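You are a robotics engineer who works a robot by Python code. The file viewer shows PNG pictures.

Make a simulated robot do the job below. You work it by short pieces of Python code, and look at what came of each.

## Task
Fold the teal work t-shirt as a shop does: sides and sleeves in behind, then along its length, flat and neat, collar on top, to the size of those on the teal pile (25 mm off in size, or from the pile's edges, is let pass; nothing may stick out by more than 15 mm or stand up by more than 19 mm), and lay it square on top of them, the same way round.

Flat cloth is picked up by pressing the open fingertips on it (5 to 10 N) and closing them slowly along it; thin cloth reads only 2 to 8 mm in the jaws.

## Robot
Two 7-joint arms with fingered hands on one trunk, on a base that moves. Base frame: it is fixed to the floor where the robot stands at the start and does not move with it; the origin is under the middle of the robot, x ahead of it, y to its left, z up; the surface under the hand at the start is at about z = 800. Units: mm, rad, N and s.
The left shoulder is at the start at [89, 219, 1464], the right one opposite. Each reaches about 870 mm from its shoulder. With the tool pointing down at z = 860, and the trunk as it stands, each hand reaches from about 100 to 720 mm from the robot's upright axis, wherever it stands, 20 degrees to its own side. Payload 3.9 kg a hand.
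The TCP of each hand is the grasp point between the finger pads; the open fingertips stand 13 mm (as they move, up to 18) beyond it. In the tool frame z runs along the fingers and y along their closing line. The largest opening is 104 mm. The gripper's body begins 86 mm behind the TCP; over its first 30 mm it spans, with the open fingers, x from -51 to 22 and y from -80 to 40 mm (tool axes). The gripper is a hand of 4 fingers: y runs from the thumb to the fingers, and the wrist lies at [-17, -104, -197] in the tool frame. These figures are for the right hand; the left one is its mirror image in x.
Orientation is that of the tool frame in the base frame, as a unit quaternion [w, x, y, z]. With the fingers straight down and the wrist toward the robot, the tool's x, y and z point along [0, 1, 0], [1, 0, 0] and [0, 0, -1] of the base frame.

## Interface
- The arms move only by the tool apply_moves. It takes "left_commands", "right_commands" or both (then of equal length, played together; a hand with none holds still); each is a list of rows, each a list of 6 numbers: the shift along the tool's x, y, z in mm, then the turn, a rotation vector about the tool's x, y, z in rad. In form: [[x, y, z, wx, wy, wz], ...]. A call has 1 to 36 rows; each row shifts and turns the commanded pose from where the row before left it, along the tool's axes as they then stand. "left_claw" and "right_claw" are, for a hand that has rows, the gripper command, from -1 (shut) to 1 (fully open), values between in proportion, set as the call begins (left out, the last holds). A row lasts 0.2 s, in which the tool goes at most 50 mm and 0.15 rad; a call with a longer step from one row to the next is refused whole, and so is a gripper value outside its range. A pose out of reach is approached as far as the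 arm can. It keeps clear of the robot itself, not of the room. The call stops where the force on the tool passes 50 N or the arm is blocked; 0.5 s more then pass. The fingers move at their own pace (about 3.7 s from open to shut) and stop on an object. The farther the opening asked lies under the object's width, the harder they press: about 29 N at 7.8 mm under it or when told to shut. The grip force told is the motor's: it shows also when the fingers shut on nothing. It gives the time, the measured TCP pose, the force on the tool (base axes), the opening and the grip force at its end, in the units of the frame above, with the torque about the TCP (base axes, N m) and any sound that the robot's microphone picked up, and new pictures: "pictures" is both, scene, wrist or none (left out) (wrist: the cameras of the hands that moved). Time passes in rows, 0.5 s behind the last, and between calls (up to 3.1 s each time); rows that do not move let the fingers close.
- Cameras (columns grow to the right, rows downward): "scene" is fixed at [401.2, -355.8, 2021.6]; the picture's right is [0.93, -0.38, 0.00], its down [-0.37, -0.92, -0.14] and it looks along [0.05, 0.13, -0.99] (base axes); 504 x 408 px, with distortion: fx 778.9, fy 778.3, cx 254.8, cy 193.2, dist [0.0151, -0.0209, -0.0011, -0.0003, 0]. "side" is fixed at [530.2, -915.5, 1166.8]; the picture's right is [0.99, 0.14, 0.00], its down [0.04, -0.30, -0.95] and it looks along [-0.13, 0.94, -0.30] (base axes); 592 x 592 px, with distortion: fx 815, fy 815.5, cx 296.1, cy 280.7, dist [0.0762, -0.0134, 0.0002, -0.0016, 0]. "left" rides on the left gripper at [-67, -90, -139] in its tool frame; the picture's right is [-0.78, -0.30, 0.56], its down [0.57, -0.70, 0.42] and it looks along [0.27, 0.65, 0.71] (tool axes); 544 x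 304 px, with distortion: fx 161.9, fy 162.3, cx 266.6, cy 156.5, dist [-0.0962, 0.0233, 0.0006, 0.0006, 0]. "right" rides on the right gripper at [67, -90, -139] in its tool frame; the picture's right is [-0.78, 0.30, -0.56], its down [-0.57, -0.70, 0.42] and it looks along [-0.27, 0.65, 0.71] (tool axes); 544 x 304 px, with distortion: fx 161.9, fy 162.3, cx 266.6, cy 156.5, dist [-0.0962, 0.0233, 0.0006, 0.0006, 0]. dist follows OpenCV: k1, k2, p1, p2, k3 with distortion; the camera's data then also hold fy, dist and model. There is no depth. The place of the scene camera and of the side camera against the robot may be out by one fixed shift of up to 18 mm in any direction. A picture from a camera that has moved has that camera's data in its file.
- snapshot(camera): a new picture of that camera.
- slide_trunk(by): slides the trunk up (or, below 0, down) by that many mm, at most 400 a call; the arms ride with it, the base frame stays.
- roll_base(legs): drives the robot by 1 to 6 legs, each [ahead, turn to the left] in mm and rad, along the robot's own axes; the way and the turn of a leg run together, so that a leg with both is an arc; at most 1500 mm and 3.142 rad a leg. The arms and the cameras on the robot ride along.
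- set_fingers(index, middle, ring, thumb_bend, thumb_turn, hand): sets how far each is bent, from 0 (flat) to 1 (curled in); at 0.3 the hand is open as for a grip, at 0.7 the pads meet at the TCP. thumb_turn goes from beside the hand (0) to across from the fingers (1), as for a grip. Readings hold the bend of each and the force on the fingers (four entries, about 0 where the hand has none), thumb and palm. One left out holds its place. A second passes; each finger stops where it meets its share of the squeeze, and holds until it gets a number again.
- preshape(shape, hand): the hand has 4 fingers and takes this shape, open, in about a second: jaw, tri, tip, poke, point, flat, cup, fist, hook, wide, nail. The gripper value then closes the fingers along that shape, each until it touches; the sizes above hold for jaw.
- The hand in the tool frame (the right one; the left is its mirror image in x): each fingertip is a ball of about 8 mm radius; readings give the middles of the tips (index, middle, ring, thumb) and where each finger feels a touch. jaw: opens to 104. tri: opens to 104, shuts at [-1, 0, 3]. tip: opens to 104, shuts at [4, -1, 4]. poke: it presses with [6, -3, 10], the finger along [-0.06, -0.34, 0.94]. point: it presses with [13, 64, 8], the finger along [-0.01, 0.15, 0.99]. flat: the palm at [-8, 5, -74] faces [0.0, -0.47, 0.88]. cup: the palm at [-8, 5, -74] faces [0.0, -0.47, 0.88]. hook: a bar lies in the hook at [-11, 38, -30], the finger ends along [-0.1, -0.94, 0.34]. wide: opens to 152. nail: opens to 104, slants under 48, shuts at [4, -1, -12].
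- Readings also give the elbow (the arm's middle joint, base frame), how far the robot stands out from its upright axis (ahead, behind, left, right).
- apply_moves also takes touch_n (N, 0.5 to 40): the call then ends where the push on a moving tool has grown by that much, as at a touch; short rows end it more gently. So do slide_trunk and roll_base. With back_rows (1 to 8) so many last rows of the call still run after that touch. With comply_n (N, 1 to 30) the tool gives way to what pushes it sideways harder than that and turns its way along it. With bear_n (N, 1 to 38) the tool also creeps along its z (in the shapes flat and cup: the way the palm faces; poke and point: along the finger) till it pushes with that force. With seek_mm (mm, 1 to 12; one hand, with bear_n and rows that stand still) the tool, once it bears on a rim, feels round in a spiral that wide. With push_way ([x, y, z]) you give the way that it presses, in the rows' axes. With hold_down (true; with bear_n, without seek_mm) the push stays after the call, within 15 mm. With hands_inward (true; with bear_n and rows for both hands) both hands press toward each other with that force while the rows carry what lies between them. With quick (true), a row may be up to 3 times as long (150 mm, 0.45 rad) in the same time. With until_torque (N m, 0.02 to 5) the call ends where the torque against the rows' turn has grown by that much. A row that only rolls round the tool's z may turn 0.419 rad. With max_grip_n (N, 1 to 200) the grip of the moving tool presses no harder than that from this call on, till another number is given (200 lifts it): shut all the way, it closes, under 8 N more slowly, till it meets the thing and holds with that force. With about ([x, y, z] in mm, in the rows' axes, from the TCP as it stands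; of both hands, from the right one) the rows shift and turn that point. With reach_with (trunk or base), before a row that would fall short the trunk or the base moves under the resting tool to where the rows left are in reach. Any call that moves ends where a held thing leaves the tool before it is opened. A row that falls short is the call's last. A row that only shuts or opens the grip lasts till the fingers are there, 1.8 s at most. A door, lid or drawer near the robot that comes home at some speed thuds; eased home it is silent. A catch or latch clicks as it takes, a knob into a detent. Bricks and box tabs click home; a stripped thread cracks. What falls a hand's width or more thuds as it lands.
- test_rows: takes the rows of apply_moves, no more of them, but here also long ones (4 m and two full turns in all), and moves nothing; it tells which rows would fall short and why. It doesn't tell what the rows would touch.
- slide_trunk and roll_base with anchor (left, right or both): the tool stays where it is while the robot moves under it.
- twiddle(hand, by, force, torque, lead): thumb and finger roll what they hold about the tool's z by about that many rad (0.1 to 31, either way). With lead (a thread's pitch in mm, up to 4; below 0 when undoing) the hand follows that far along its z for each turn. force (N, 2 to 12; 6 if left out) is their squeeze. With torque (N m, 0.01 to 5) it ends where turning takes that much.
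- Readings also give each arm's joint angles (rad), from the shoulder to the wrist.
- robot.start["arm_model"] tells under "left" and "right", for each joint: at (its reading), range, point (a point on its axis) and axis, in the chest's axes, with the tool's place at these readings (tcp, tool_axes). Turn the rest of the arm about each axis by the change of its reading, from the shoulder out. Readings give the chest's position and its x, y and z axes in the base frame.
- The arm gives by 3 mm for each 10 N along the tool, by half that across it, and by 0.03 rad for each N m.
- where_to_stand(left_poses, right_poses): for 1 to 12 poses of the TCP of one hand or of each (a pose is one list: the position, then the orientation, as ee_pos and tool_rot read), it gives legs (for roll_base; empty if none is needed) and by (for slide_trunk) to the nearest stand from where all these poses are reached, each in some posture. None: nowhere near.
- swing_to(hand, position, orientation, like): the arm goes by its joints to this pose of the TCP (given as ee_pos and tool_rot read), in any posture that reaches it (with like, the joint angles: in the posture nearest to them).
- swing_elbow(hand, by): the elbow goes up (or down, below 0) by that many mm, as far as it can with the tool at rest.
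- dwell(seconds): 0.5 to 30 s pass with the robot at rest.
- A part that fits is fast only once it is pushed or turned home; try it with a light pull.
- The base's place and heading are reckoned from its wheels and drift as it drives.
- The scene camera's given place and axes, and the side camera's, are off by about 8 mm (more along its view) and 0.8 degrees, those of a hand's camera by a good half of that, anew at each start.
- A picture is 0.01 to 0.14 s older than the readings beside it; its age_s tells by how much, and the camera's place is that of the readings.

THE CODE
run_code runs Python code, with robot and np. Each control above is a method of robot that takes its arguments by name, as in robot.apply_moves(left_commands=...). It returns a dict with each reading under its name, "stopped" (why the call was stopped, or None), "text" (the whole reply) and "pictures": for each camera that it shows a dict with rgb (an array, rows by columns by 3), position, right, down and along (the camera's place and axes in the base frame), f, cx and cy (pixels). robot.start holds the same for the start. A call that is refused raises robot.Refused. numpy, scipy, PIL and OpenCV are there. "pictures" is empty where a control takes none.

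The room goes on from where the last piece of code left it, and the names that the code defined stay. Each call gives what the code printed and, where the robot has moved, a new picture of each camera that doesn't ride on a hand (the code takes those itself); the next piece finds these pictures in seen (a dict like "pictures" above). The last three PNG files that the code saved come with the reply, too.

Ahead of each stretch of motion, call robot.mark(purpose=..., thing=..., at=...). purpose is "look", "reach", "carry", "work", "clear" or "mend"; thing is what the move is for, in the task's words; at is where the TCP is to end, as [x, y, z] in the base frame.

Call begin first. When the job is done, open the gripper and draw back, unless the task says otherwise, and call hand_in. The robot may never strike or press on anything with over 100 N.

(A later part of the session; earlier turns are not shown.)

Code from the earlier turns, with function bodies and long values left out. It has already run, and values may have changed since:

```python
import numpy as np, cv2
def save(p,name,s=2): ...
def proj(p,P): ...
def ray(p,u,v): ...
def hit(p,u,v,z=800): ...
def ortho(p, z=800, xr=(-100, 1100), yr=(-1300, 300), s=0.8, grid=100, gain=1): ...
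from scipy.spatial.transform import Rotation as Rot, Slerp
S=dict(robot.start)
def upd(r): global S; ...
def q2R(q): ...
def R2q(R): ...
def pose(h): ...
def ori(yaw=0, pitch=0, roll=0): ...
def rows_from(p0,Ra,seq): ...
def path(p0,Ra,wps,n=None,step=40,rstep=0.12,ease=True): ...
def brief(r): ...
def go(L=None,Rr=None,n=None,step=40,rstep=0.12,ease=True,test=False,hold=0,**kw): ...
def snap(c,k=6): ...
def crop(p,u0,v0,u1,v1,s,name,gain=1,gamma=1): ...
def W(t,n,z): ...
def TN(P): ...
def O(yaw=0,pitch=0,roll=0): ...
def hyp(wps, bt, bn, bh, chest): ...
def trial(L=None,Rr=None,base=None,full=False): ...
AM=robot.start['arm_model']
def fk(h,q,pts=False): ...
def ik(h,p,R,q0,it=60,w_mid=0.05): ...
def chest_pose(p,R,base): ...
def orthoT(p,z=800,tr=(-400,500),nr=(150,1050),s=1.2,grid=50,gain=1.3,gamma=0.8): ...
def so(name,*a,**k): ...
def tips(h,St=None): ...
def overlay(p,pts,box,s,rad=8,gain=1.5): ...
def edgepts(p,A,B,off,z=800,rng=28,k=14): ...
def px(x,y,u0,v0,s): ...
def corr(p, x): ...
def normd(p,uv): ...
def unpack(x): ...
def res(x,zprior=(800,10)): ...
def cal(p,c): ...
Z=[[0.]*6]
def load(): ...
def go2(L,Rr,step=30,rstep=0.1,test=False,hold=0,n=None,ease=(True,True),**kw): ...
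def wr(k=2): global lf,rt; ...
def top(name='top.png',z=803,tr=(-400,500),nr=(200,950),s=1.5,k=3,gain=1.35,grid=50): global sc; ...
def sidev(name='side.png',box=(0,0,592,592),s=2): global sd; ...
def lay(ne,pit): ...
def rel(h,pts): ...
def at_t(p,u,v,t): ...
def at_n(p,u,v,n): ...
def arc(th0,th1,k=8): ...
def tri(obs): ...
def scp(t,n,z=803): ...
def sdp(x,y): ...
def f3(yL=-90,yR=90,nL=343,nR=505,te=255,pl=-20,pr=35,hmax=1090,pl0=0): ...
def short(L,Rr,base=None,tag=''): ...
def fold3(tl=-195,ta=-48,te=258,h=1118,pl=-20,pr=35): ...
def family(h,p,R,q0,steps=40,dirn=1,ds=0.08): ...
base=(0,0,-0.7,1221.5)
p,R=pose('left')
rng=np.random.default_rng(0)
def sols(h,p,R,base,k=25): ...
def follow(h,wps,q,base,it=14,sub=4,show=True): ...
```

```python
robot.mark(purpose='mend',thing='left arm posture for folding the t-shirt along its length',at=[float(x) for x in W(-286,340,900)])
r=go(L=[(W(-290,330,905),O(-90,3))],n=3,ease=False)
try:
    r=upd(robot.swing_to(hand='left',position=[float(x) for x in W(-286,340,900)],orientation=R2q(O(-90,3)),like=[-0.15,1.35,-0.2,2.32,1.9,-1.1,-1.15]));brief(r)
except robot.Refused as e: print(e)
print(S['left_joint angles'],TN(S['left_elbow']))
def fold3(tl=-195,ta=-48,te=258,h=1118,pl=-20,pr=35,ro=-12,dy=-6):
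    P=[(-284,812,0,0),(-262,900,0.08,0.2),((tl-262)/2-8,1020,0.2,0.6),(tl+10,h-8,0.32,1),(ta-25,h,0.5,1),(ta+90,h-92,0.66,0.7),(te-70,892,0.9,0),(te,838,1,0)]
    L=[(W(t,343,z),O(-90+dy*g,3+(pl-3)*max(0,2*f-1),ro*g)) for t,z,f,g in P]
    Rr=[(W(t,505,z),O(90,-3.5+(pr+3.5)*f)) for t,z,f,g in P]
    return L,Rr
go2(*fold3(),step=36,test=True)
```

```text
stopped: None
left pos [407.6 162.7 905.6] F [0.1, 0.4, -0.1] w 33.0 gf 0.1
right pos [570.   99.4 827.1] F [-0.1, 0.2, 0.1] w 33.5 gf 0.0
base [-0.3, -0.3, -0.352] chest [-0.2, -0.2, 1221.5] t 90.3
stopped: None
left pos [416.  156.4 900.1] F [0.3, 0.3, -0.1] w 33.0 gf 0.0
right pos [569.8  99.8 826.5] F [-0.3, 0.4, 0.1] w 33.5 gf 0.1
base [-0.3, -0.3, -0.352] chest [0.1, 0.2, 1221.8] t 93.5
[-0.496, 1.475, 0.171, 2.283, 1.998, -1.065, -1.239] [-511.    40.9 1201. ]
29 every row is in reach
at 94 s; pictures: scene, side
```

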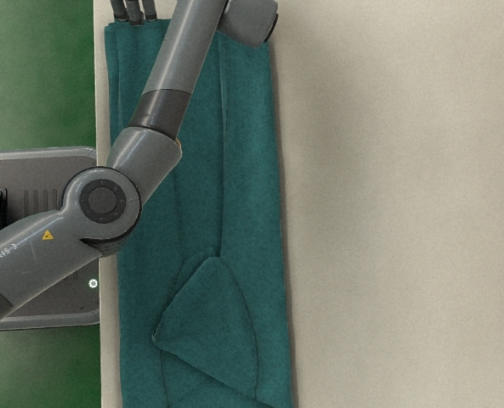

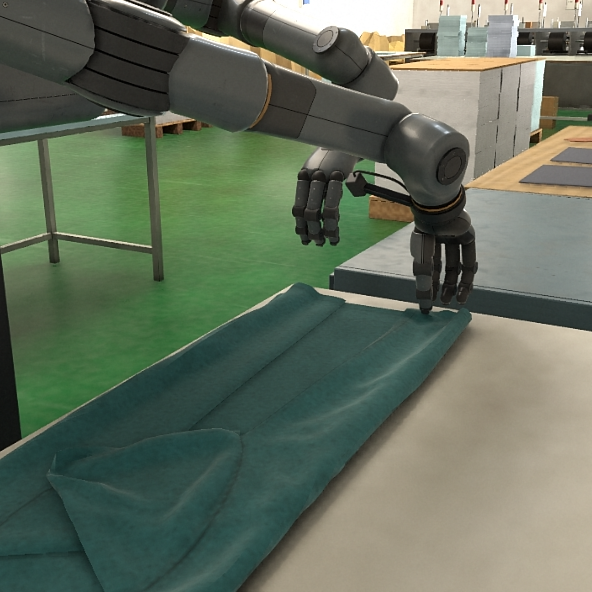

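```python
robot.mark(purpose='reach',thing='teal work t-shirt, hem',at=[float(x) for x in W(-284,343,814)])
r=go2([(W(-284,343,821),O(-90,3))],[(W(-284,505,820),O(90,-3.5))],n=5)
r=upd(robot.apply_moves(left_commands=Z*8,right_commands=Z*8,bear_n=7));load();wr()
```

```text
rows 5 stopped None t 95.1
left TN [-283.7  343.8  821.4] F [-0.2 -0.3  0.1] M [-49.7  40.5 -28. ] cop y None cop x None tips z [818.2 819.2 822.1 816.5] w 33.0 [0.0, 0.0, 0.0, 0.1, 0.0, 0.0]
right TN [-283.8  504.9  820.6] F [-0.3  0.4  0.1] M [ 67.1  37.6 -42.2] cop y None cop x None tips z [814.1 815.4 818.7 819. ] w 33.5 [0.0, 0.0, 0.0, 0.0, 0.0, 0.1]
left TN [-283.2  343.1  815.1] F [ 0.  -0.9 -5.2] M [ -8.6  36.6 -28.1] cop y 1.7 cop x 7.1 tips z [811.8 812.9 815.8 810.3] w 34.5 [0.0, 0.0, 0.0, 0.0, 2.9, 0.0]
right TN [-284.   504.8  812.1] F [ 0.3 -0.6 -7.9] M [34.9  8.9 -0.6] cop y -4.4 cop x 1.1 tips z [806.1 806.9 810.2 810.6] w 33.8 [4.0, 0.0, 0.0, 0.0, 0.0, 0.0]
at 97 s; pictures: scene, side, wrists.png
```

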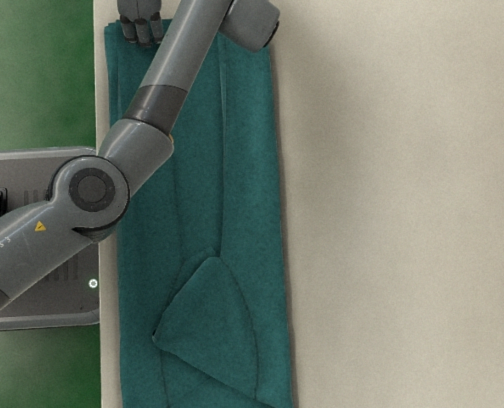

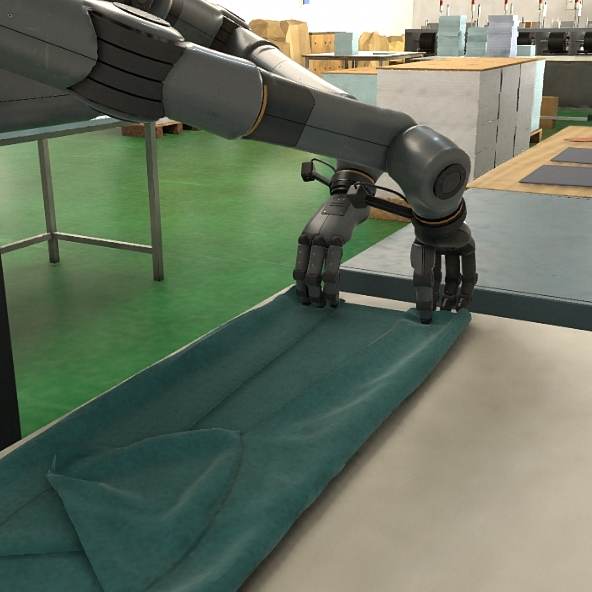

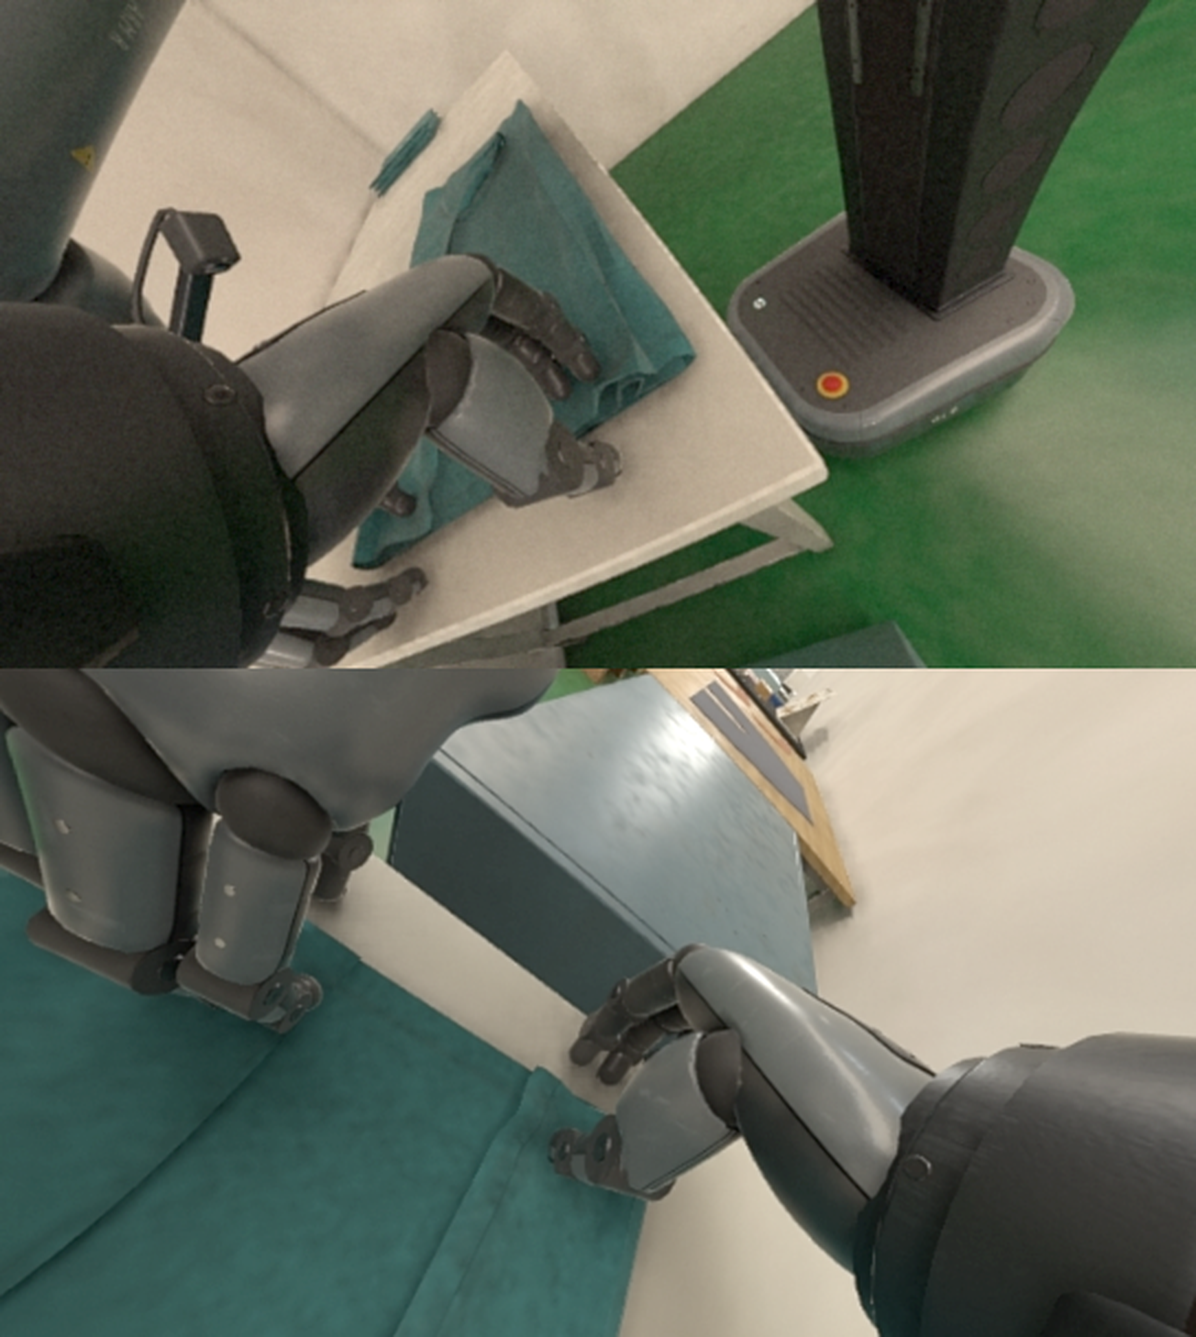

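```python
r=upd(robot.apply_moves(left_commands=Z*9,right_commands=Z*9,bear_n=7,left_claw=-1,right_claw=-1));load()
robot.mark(purpose='work',thing='teal work t-shirt: fold it along its length, hem to collar',at=[float(x) for x in W(258,505,838)])
L,Rr=fold3()
r=go2(L[1:2],Rr[1:2],step=25);wr();sidev()
```

```text
left TN [-281.8  342.8  815.4] F [-1.   0.4 -7.8] M [-116.7    1.7  -50.7] cop y 15.0 cop x 0.2 tips z [812.1 812.3 816.4 813.5] w 0.0 [0.0, 0.0, 0.1, 0.0, 0.0, 0.1]
right TN [-283.7  504.8  812.4] F [ 0.1 -0.8 -6.2] M [125.  -96.1  15.4] cop y -20.3 cop x -15.6 tips z [809.3 807.5 811.9 810.2] w 0.0 [0.1, 0.0, 0.0, 0.0, 0.1, 0.0]
rows 6 stopped None t 103.1
left TN [-263.4  343.4  896.4] F [-0.1 -0.3  0.5] M [-73.4   6.8 -16.3] cop y None cop x None tips z [893.4 892.1 895.8 894.4] w 0.0 [0.1, 0.1, 0.0, 0.0, 0.0, 0.0]
right TN [-261.7  505.3  897. ] F [0.4 0.2 0.3] M [ 27.6 -41.5  10.7] cop y None cop x None tips z [893.2 892.2 896.3 895.2] w 0.0 [0.0, 0.1, 0.1, 0.1, 0.0, 0.0]
at 103 s; pictures: scene, side, wrists.png, side.png
```

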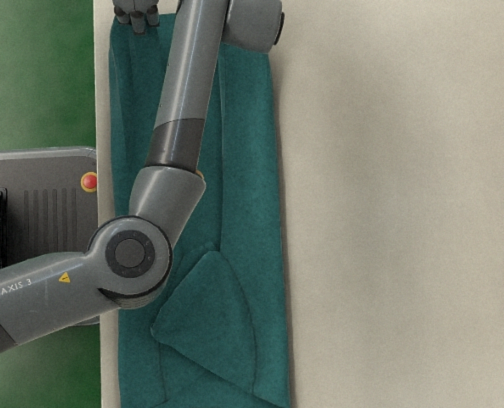

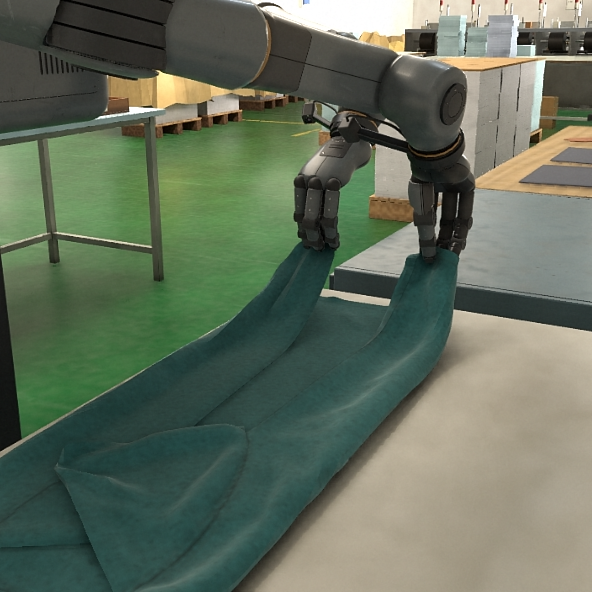

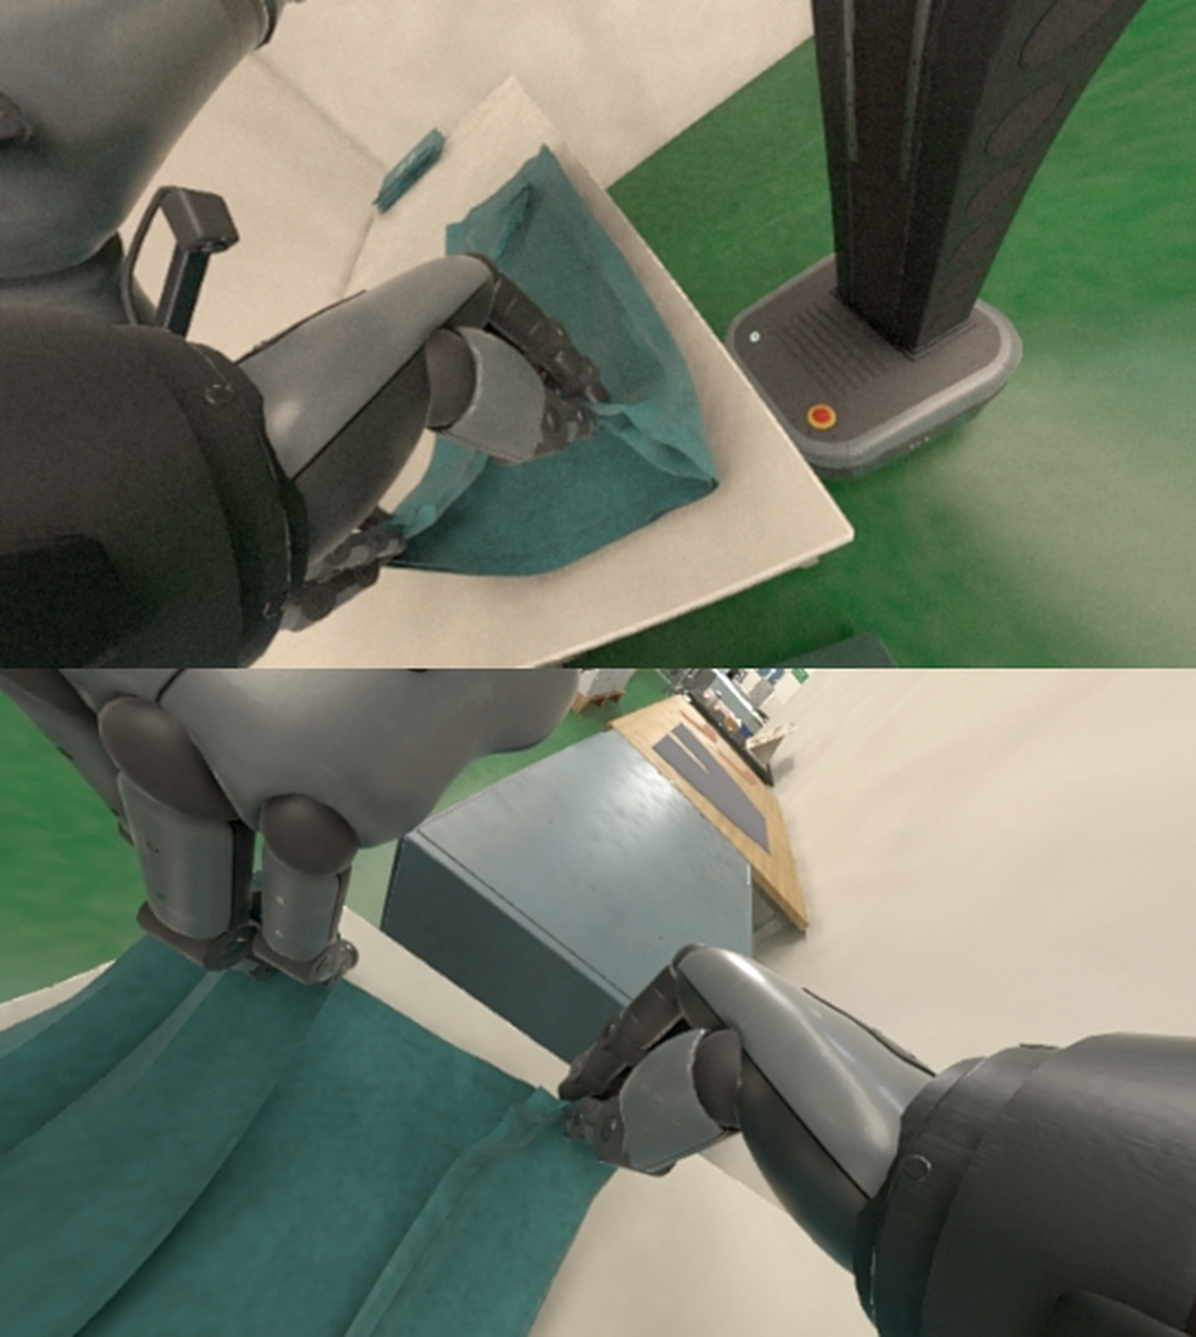

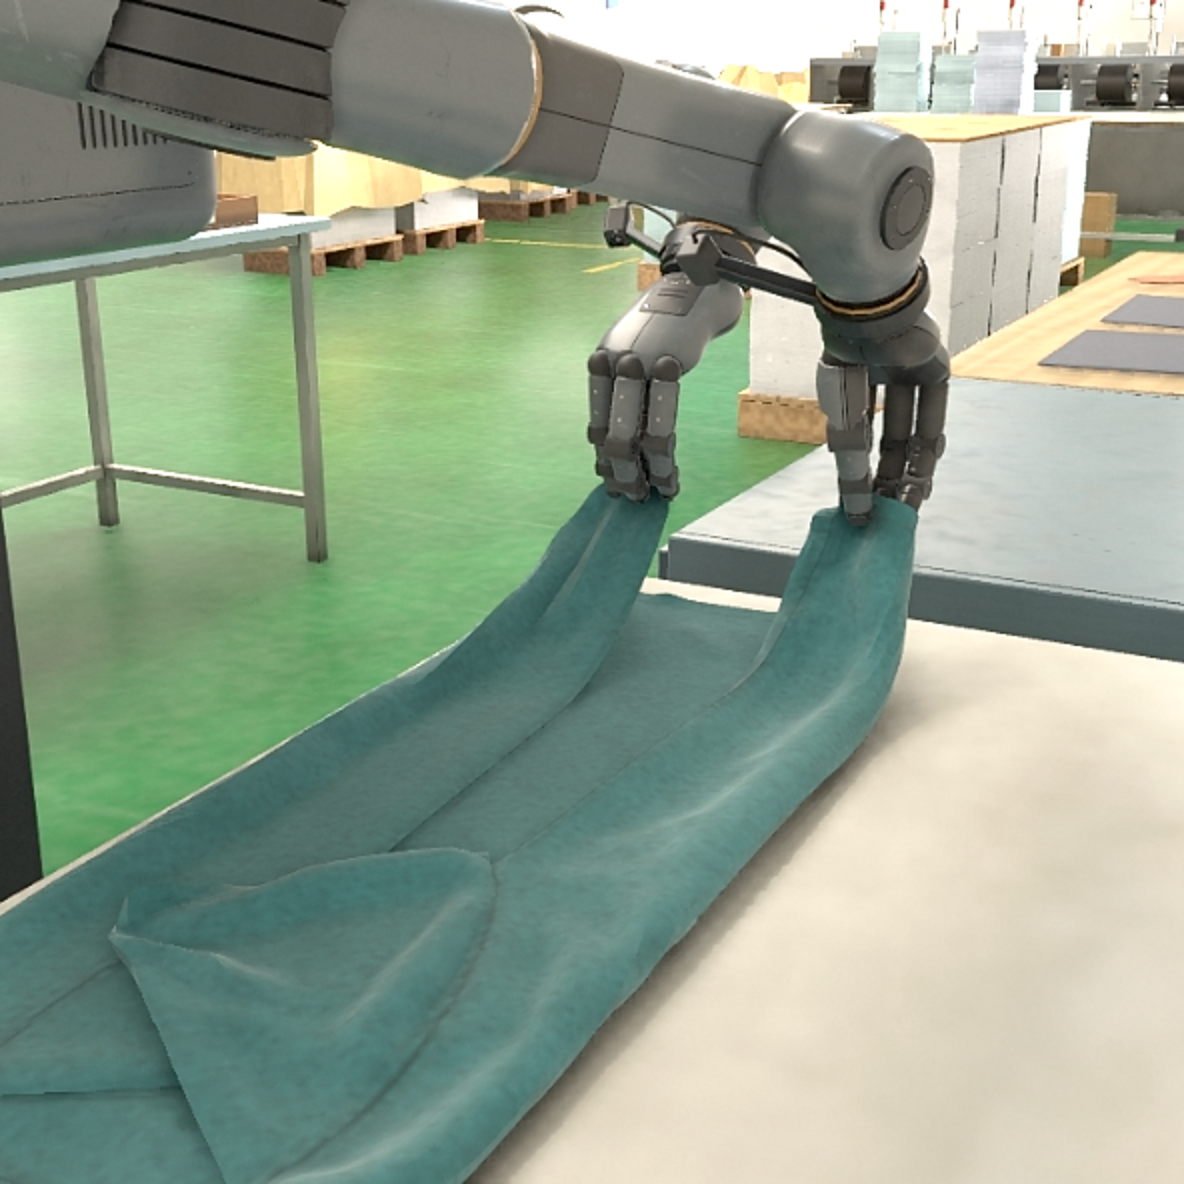

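```python
def P3(t,z,f,g,sp=0,pl=-20,pr=35,ro=-12,dy=-6,dtl=0,dn=0):
    return (W(t+dtl,343-sp/2+dn,z),O(-90+dy*g,3+(pl-3)*max(0,2*f-1),ro*g)),(W(t,505+sp/2+dn,z),O(90,-3.5+(pr+3.5)*f))
def seq(lst,**k):
    x=[P3(*a,**k) for a in lst];return [a for a,b in x],[b for a,b in x]
L,Rr=seq([(-236,1020,0.2,0.6,24)])
if 'every' in go2(L,Rr,step=28,test=True)['text']: r=go2(L,Rr,step=28);wr();sidev();top()
```

```text
7 every row is in reach
rows 7 stopped None t 105.2
left TN [-236.1  330.7 1020.1] F [-0.4  0.1  1. ] M [-63.6  48.5 -50. ] cop y None cop x None tips z [1017.7 1015.  1017.1 1017.8] w 0.0 [0.0, 0.0, 0.0, 0.0, 0.0, 0.1]
right TN [-235.9  517.2 1019.9] F [-0.2 -0.2  0.1] M [28.9 22.2 -8.6] cop y None cop x None tips z [1016.2 1015.5 1019.6 1017.2] w 0.0 [0.0, 0.0, 0.1, 0.0, 0.0, 0.0]
at 106 s; pictures: scene, side, wrists.png, side.png, top.png
```

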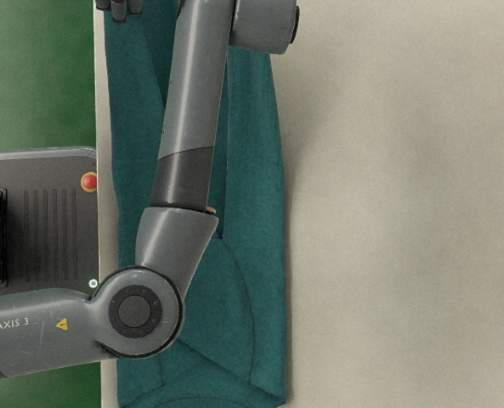

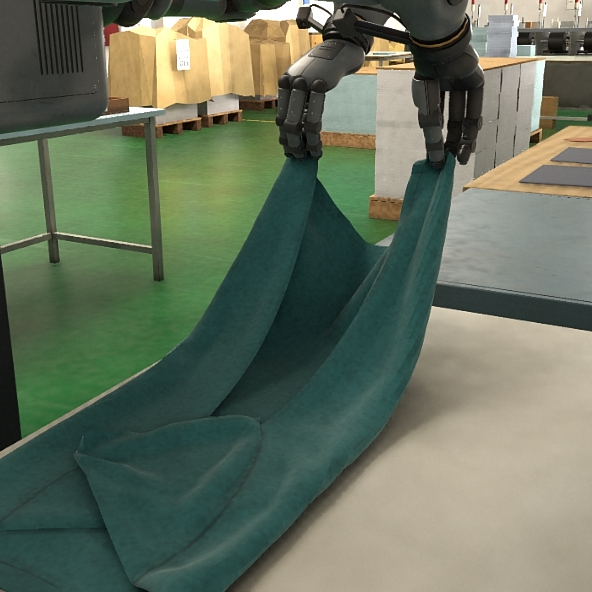

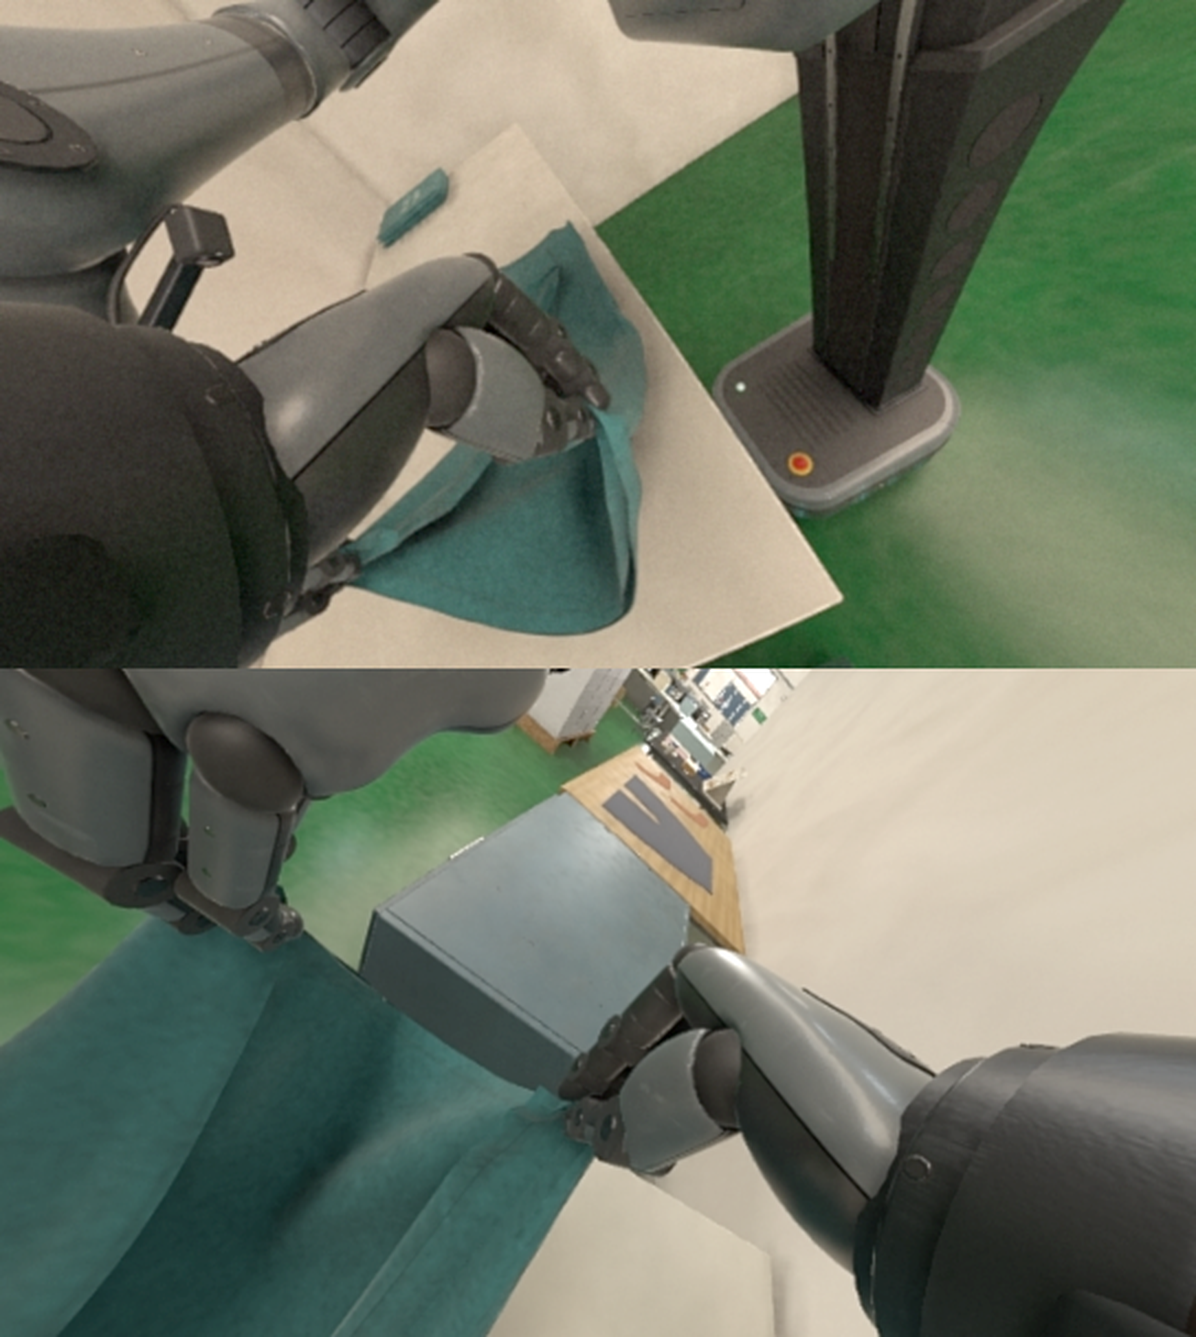

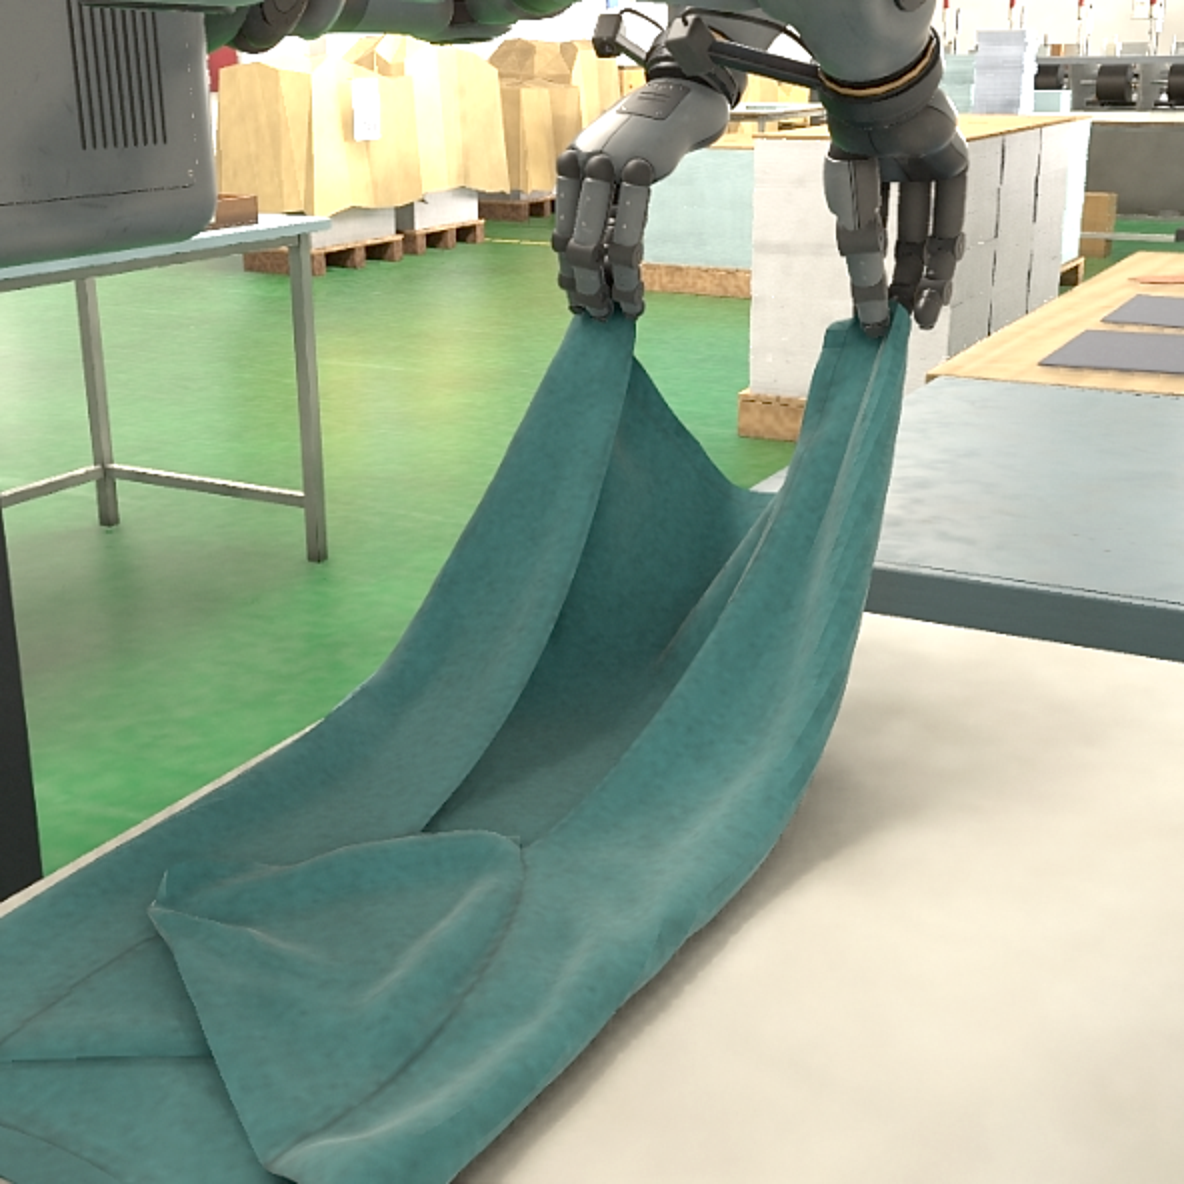

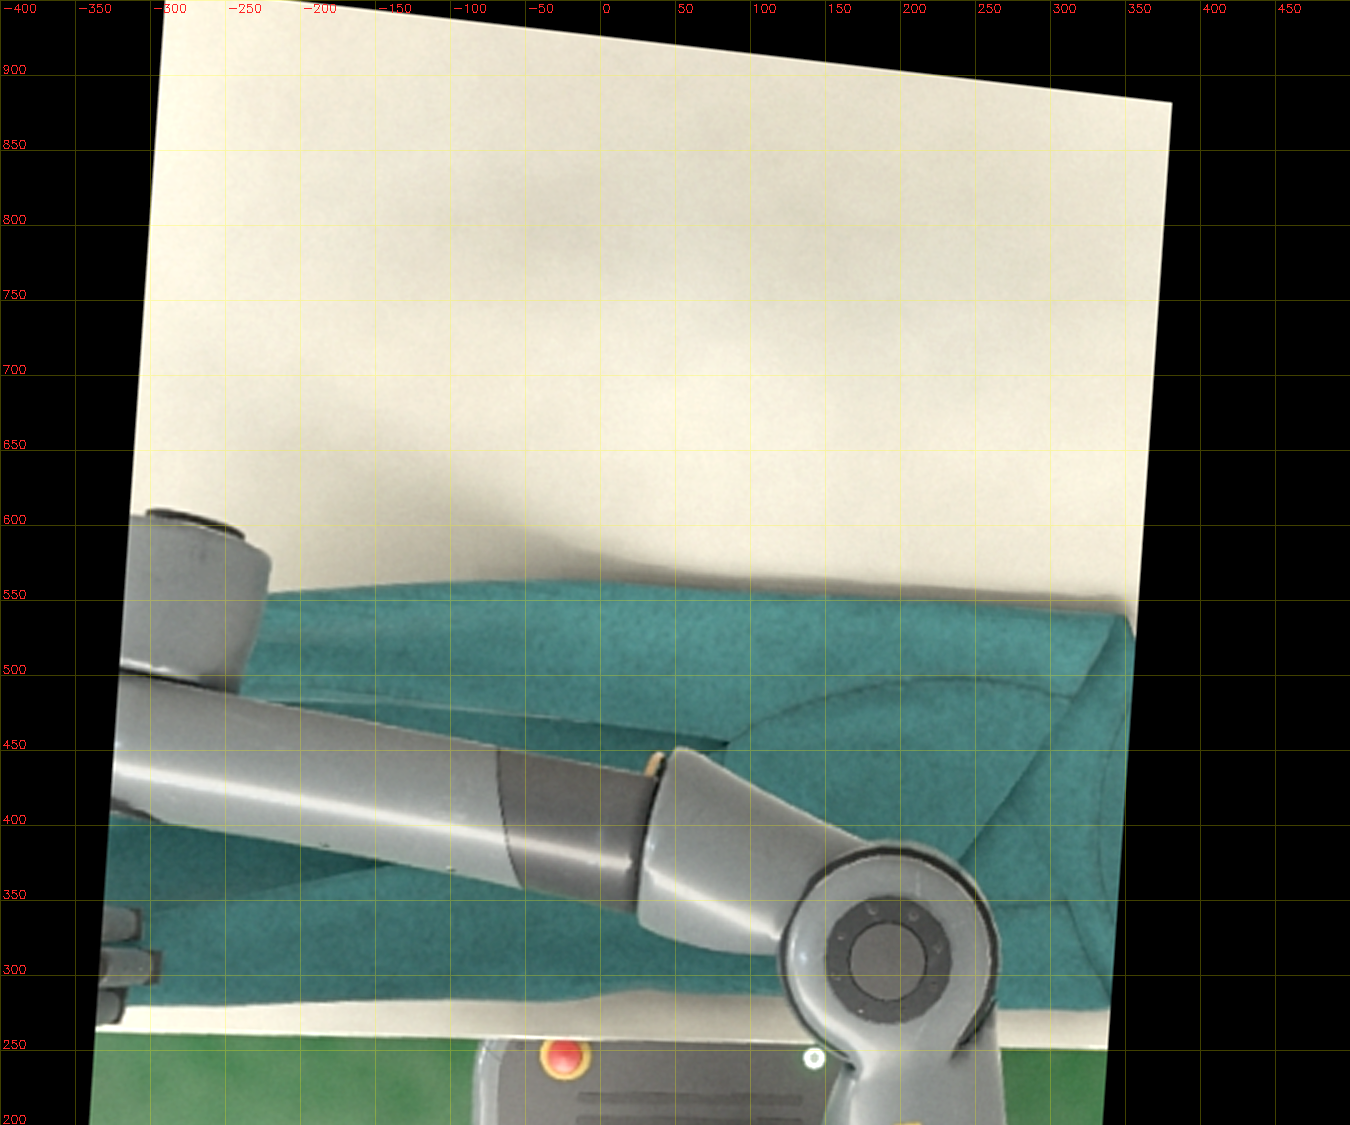

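```python
c=424
P=[(-250,945,262,12),(-276,882,284,12),(-287,860,276,10)]
L=[(W(t,c-s/2,z),O(-90,5,-4 if z>900 else 0)) for t,z,s,p in P];Rr=[(W(t,c+s/2,z),O(80,p)) for t,z,s,p in P]
P2=[(-294,843,215,8),(-297,828,150,5)]
L2=[(W(t,c-s/2,z),O(-90,8)) for t,z,s,p in P2];Rr2=[(W(t,c+s/2,z),O(85,p)) for t,z,s,p in P2]
t=go2(L+L2,Rr+Rr2,step=22,test=True)['text']
if 'every row' in t:
    robot.mark(purpose='mend',thing='teal work t-shirt: lay the hem back, the pinch missed the middle panel',at=[float(x) for x in Rr2[-1][0]])
    r=go2(L,Rr,step=24);wr();sidev();top()
```

```text
14 every row is in reach
rows 10 stopped None t 108.4
left TN [-286.7  286.8  859.6] F [-0.2 -0.3 -0. ] M [-40.2  38.3 -26.8] cop y None cop x None tips z [856.5 856.2 860.5 857.7] w 0.0 [0.1, 0.1, 0.0, 0.1, 0.0, 0.1]
right TN [-288.6  560.7  859.7] F [-0.3  0.3  0. ] M [ 38.3  53.6 -31. ] cop y None cop x None tips z [856.2 855.6 859.3 856. ] w 0.0 [0.1, 0.1, 0.2, 0.0, 0.0, 0.0]
at 108 s; pictures: scene, side, wrists.png, side.png, top.png
```

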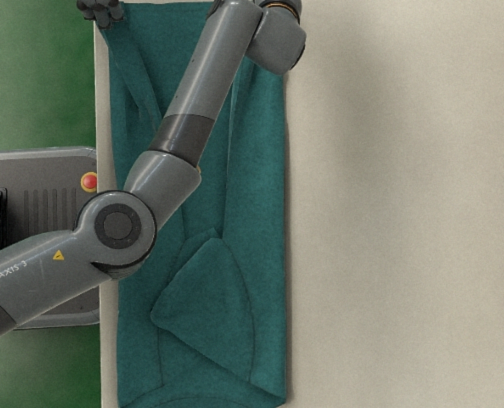

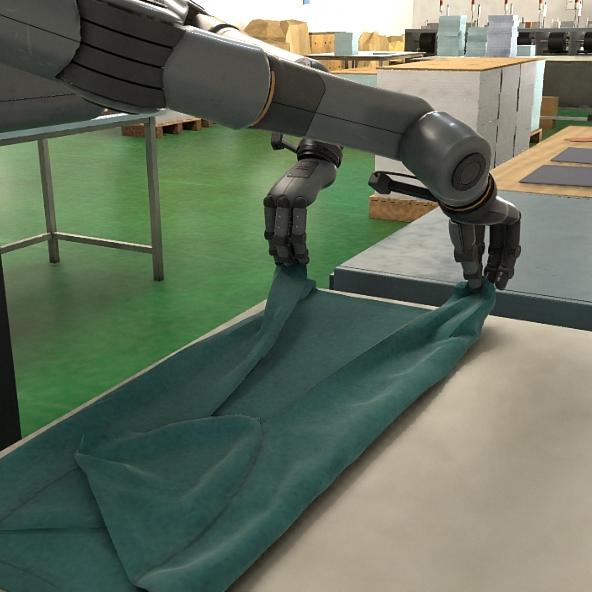

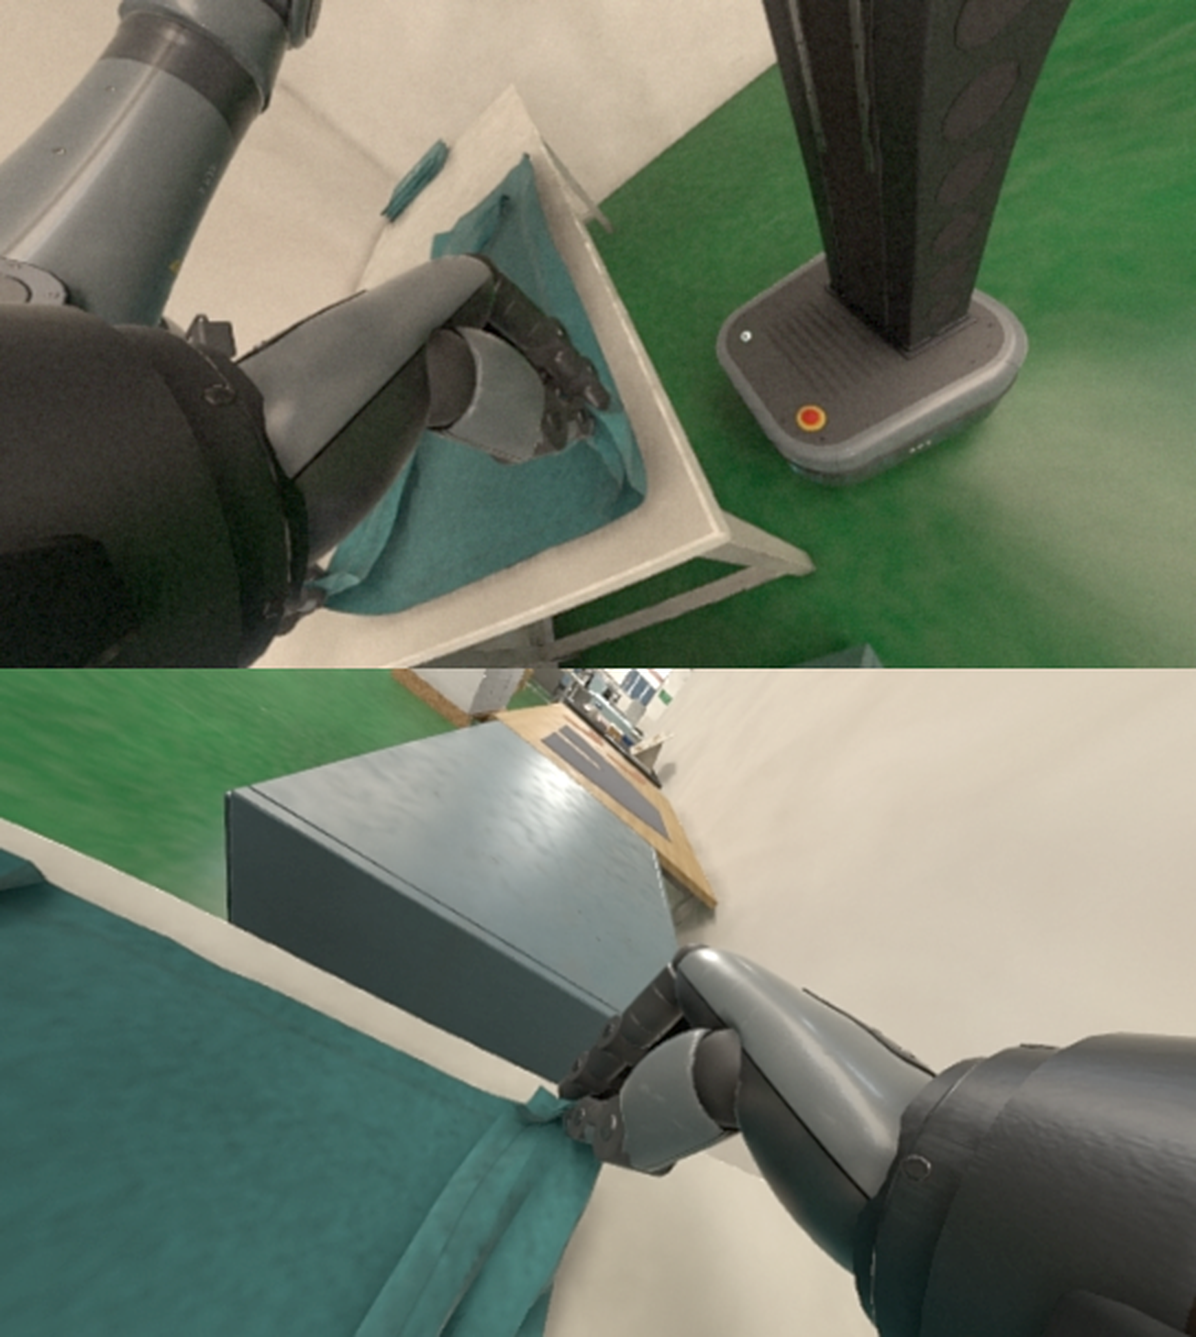

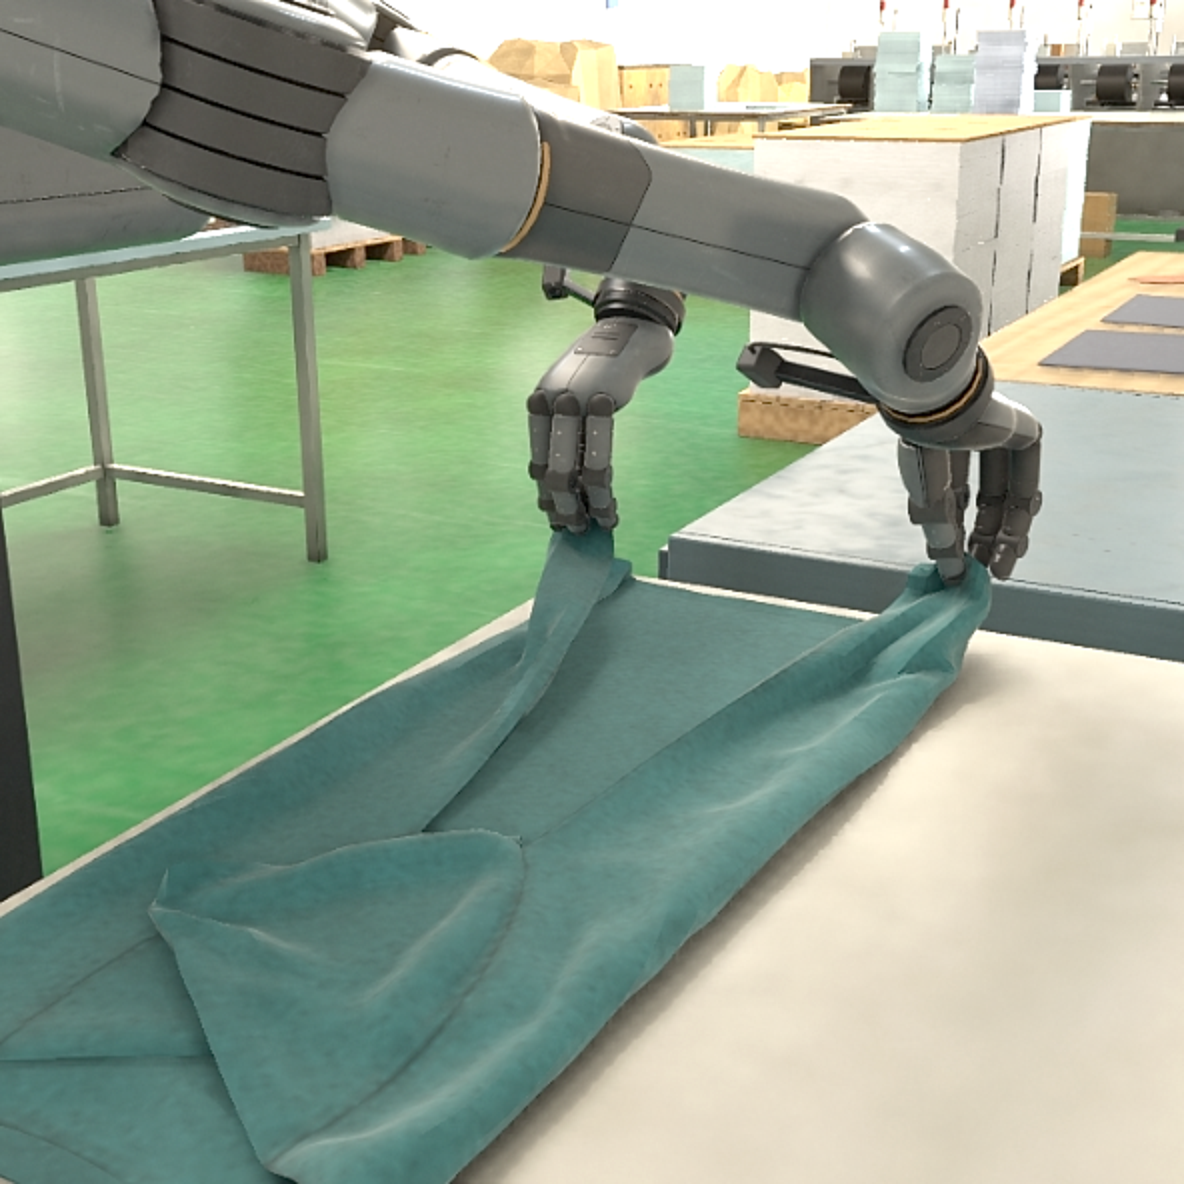

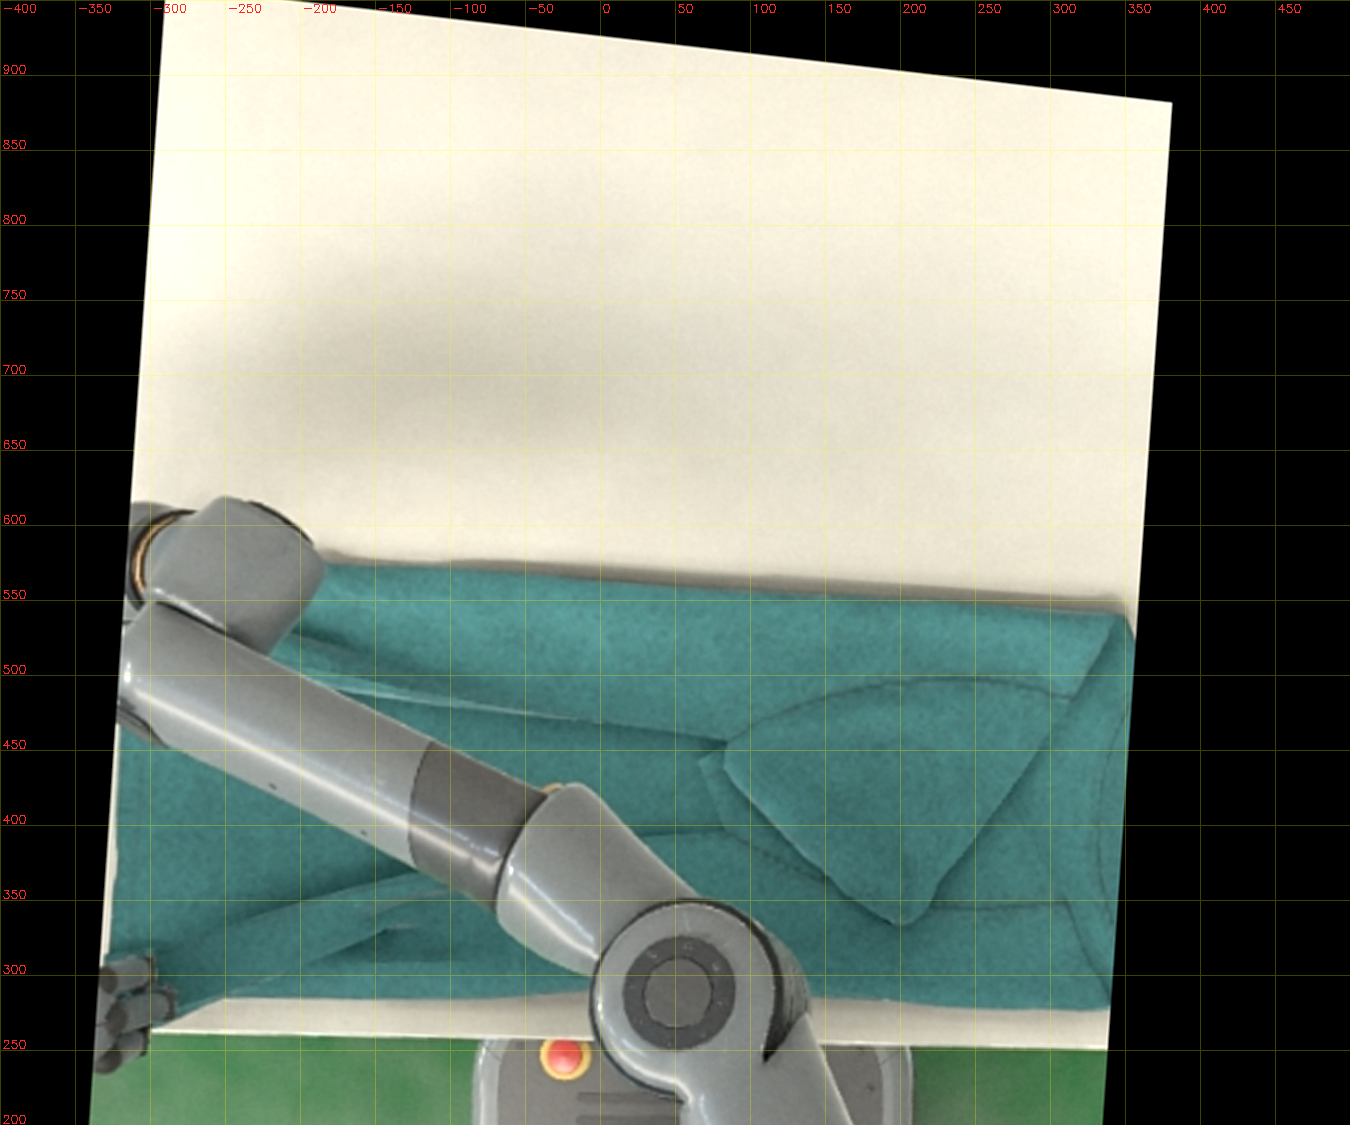

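```python
L2=[(W(-294,330,846),O(-90,6)),(W(-299,376,827),O(-91,6))];Rr2=[(W(-291,542,845),O(83,12)),(W(-292,517,826),O(85,14))]
t=go2(L2,Rr2,step=18,test=True)['text']
if 'every row' in t:
    r=go2(L2,Rr2,step=18);wr();sidev();top()
```

```text
8 every row is in reach
rows 8 stopped None t 110.5
left TN [-299.3  376.3  827.6] F [-0.4 -0.3  0.1] M [-58.7  47.  -35.3] cop y None cop x None tips z [824.6 824.5 828.6 825.7] w 0.0 [0.1, 0.1, 0.1, 0.0, 0.1, 0.0]
right TN [-291.6  518.   826. ] F [-0.4  0.4 -0.2] M [ 52.1  50.5 -28.9] cop y None cop x None tips z [822.7 822.2 825.8 821.7] w 0.0 [0.1, 0.0, 0.0, 0.0, 0.0, 0.0]
at 111 s; pictures: scene, side, wrists.png, side.png, top.png
```

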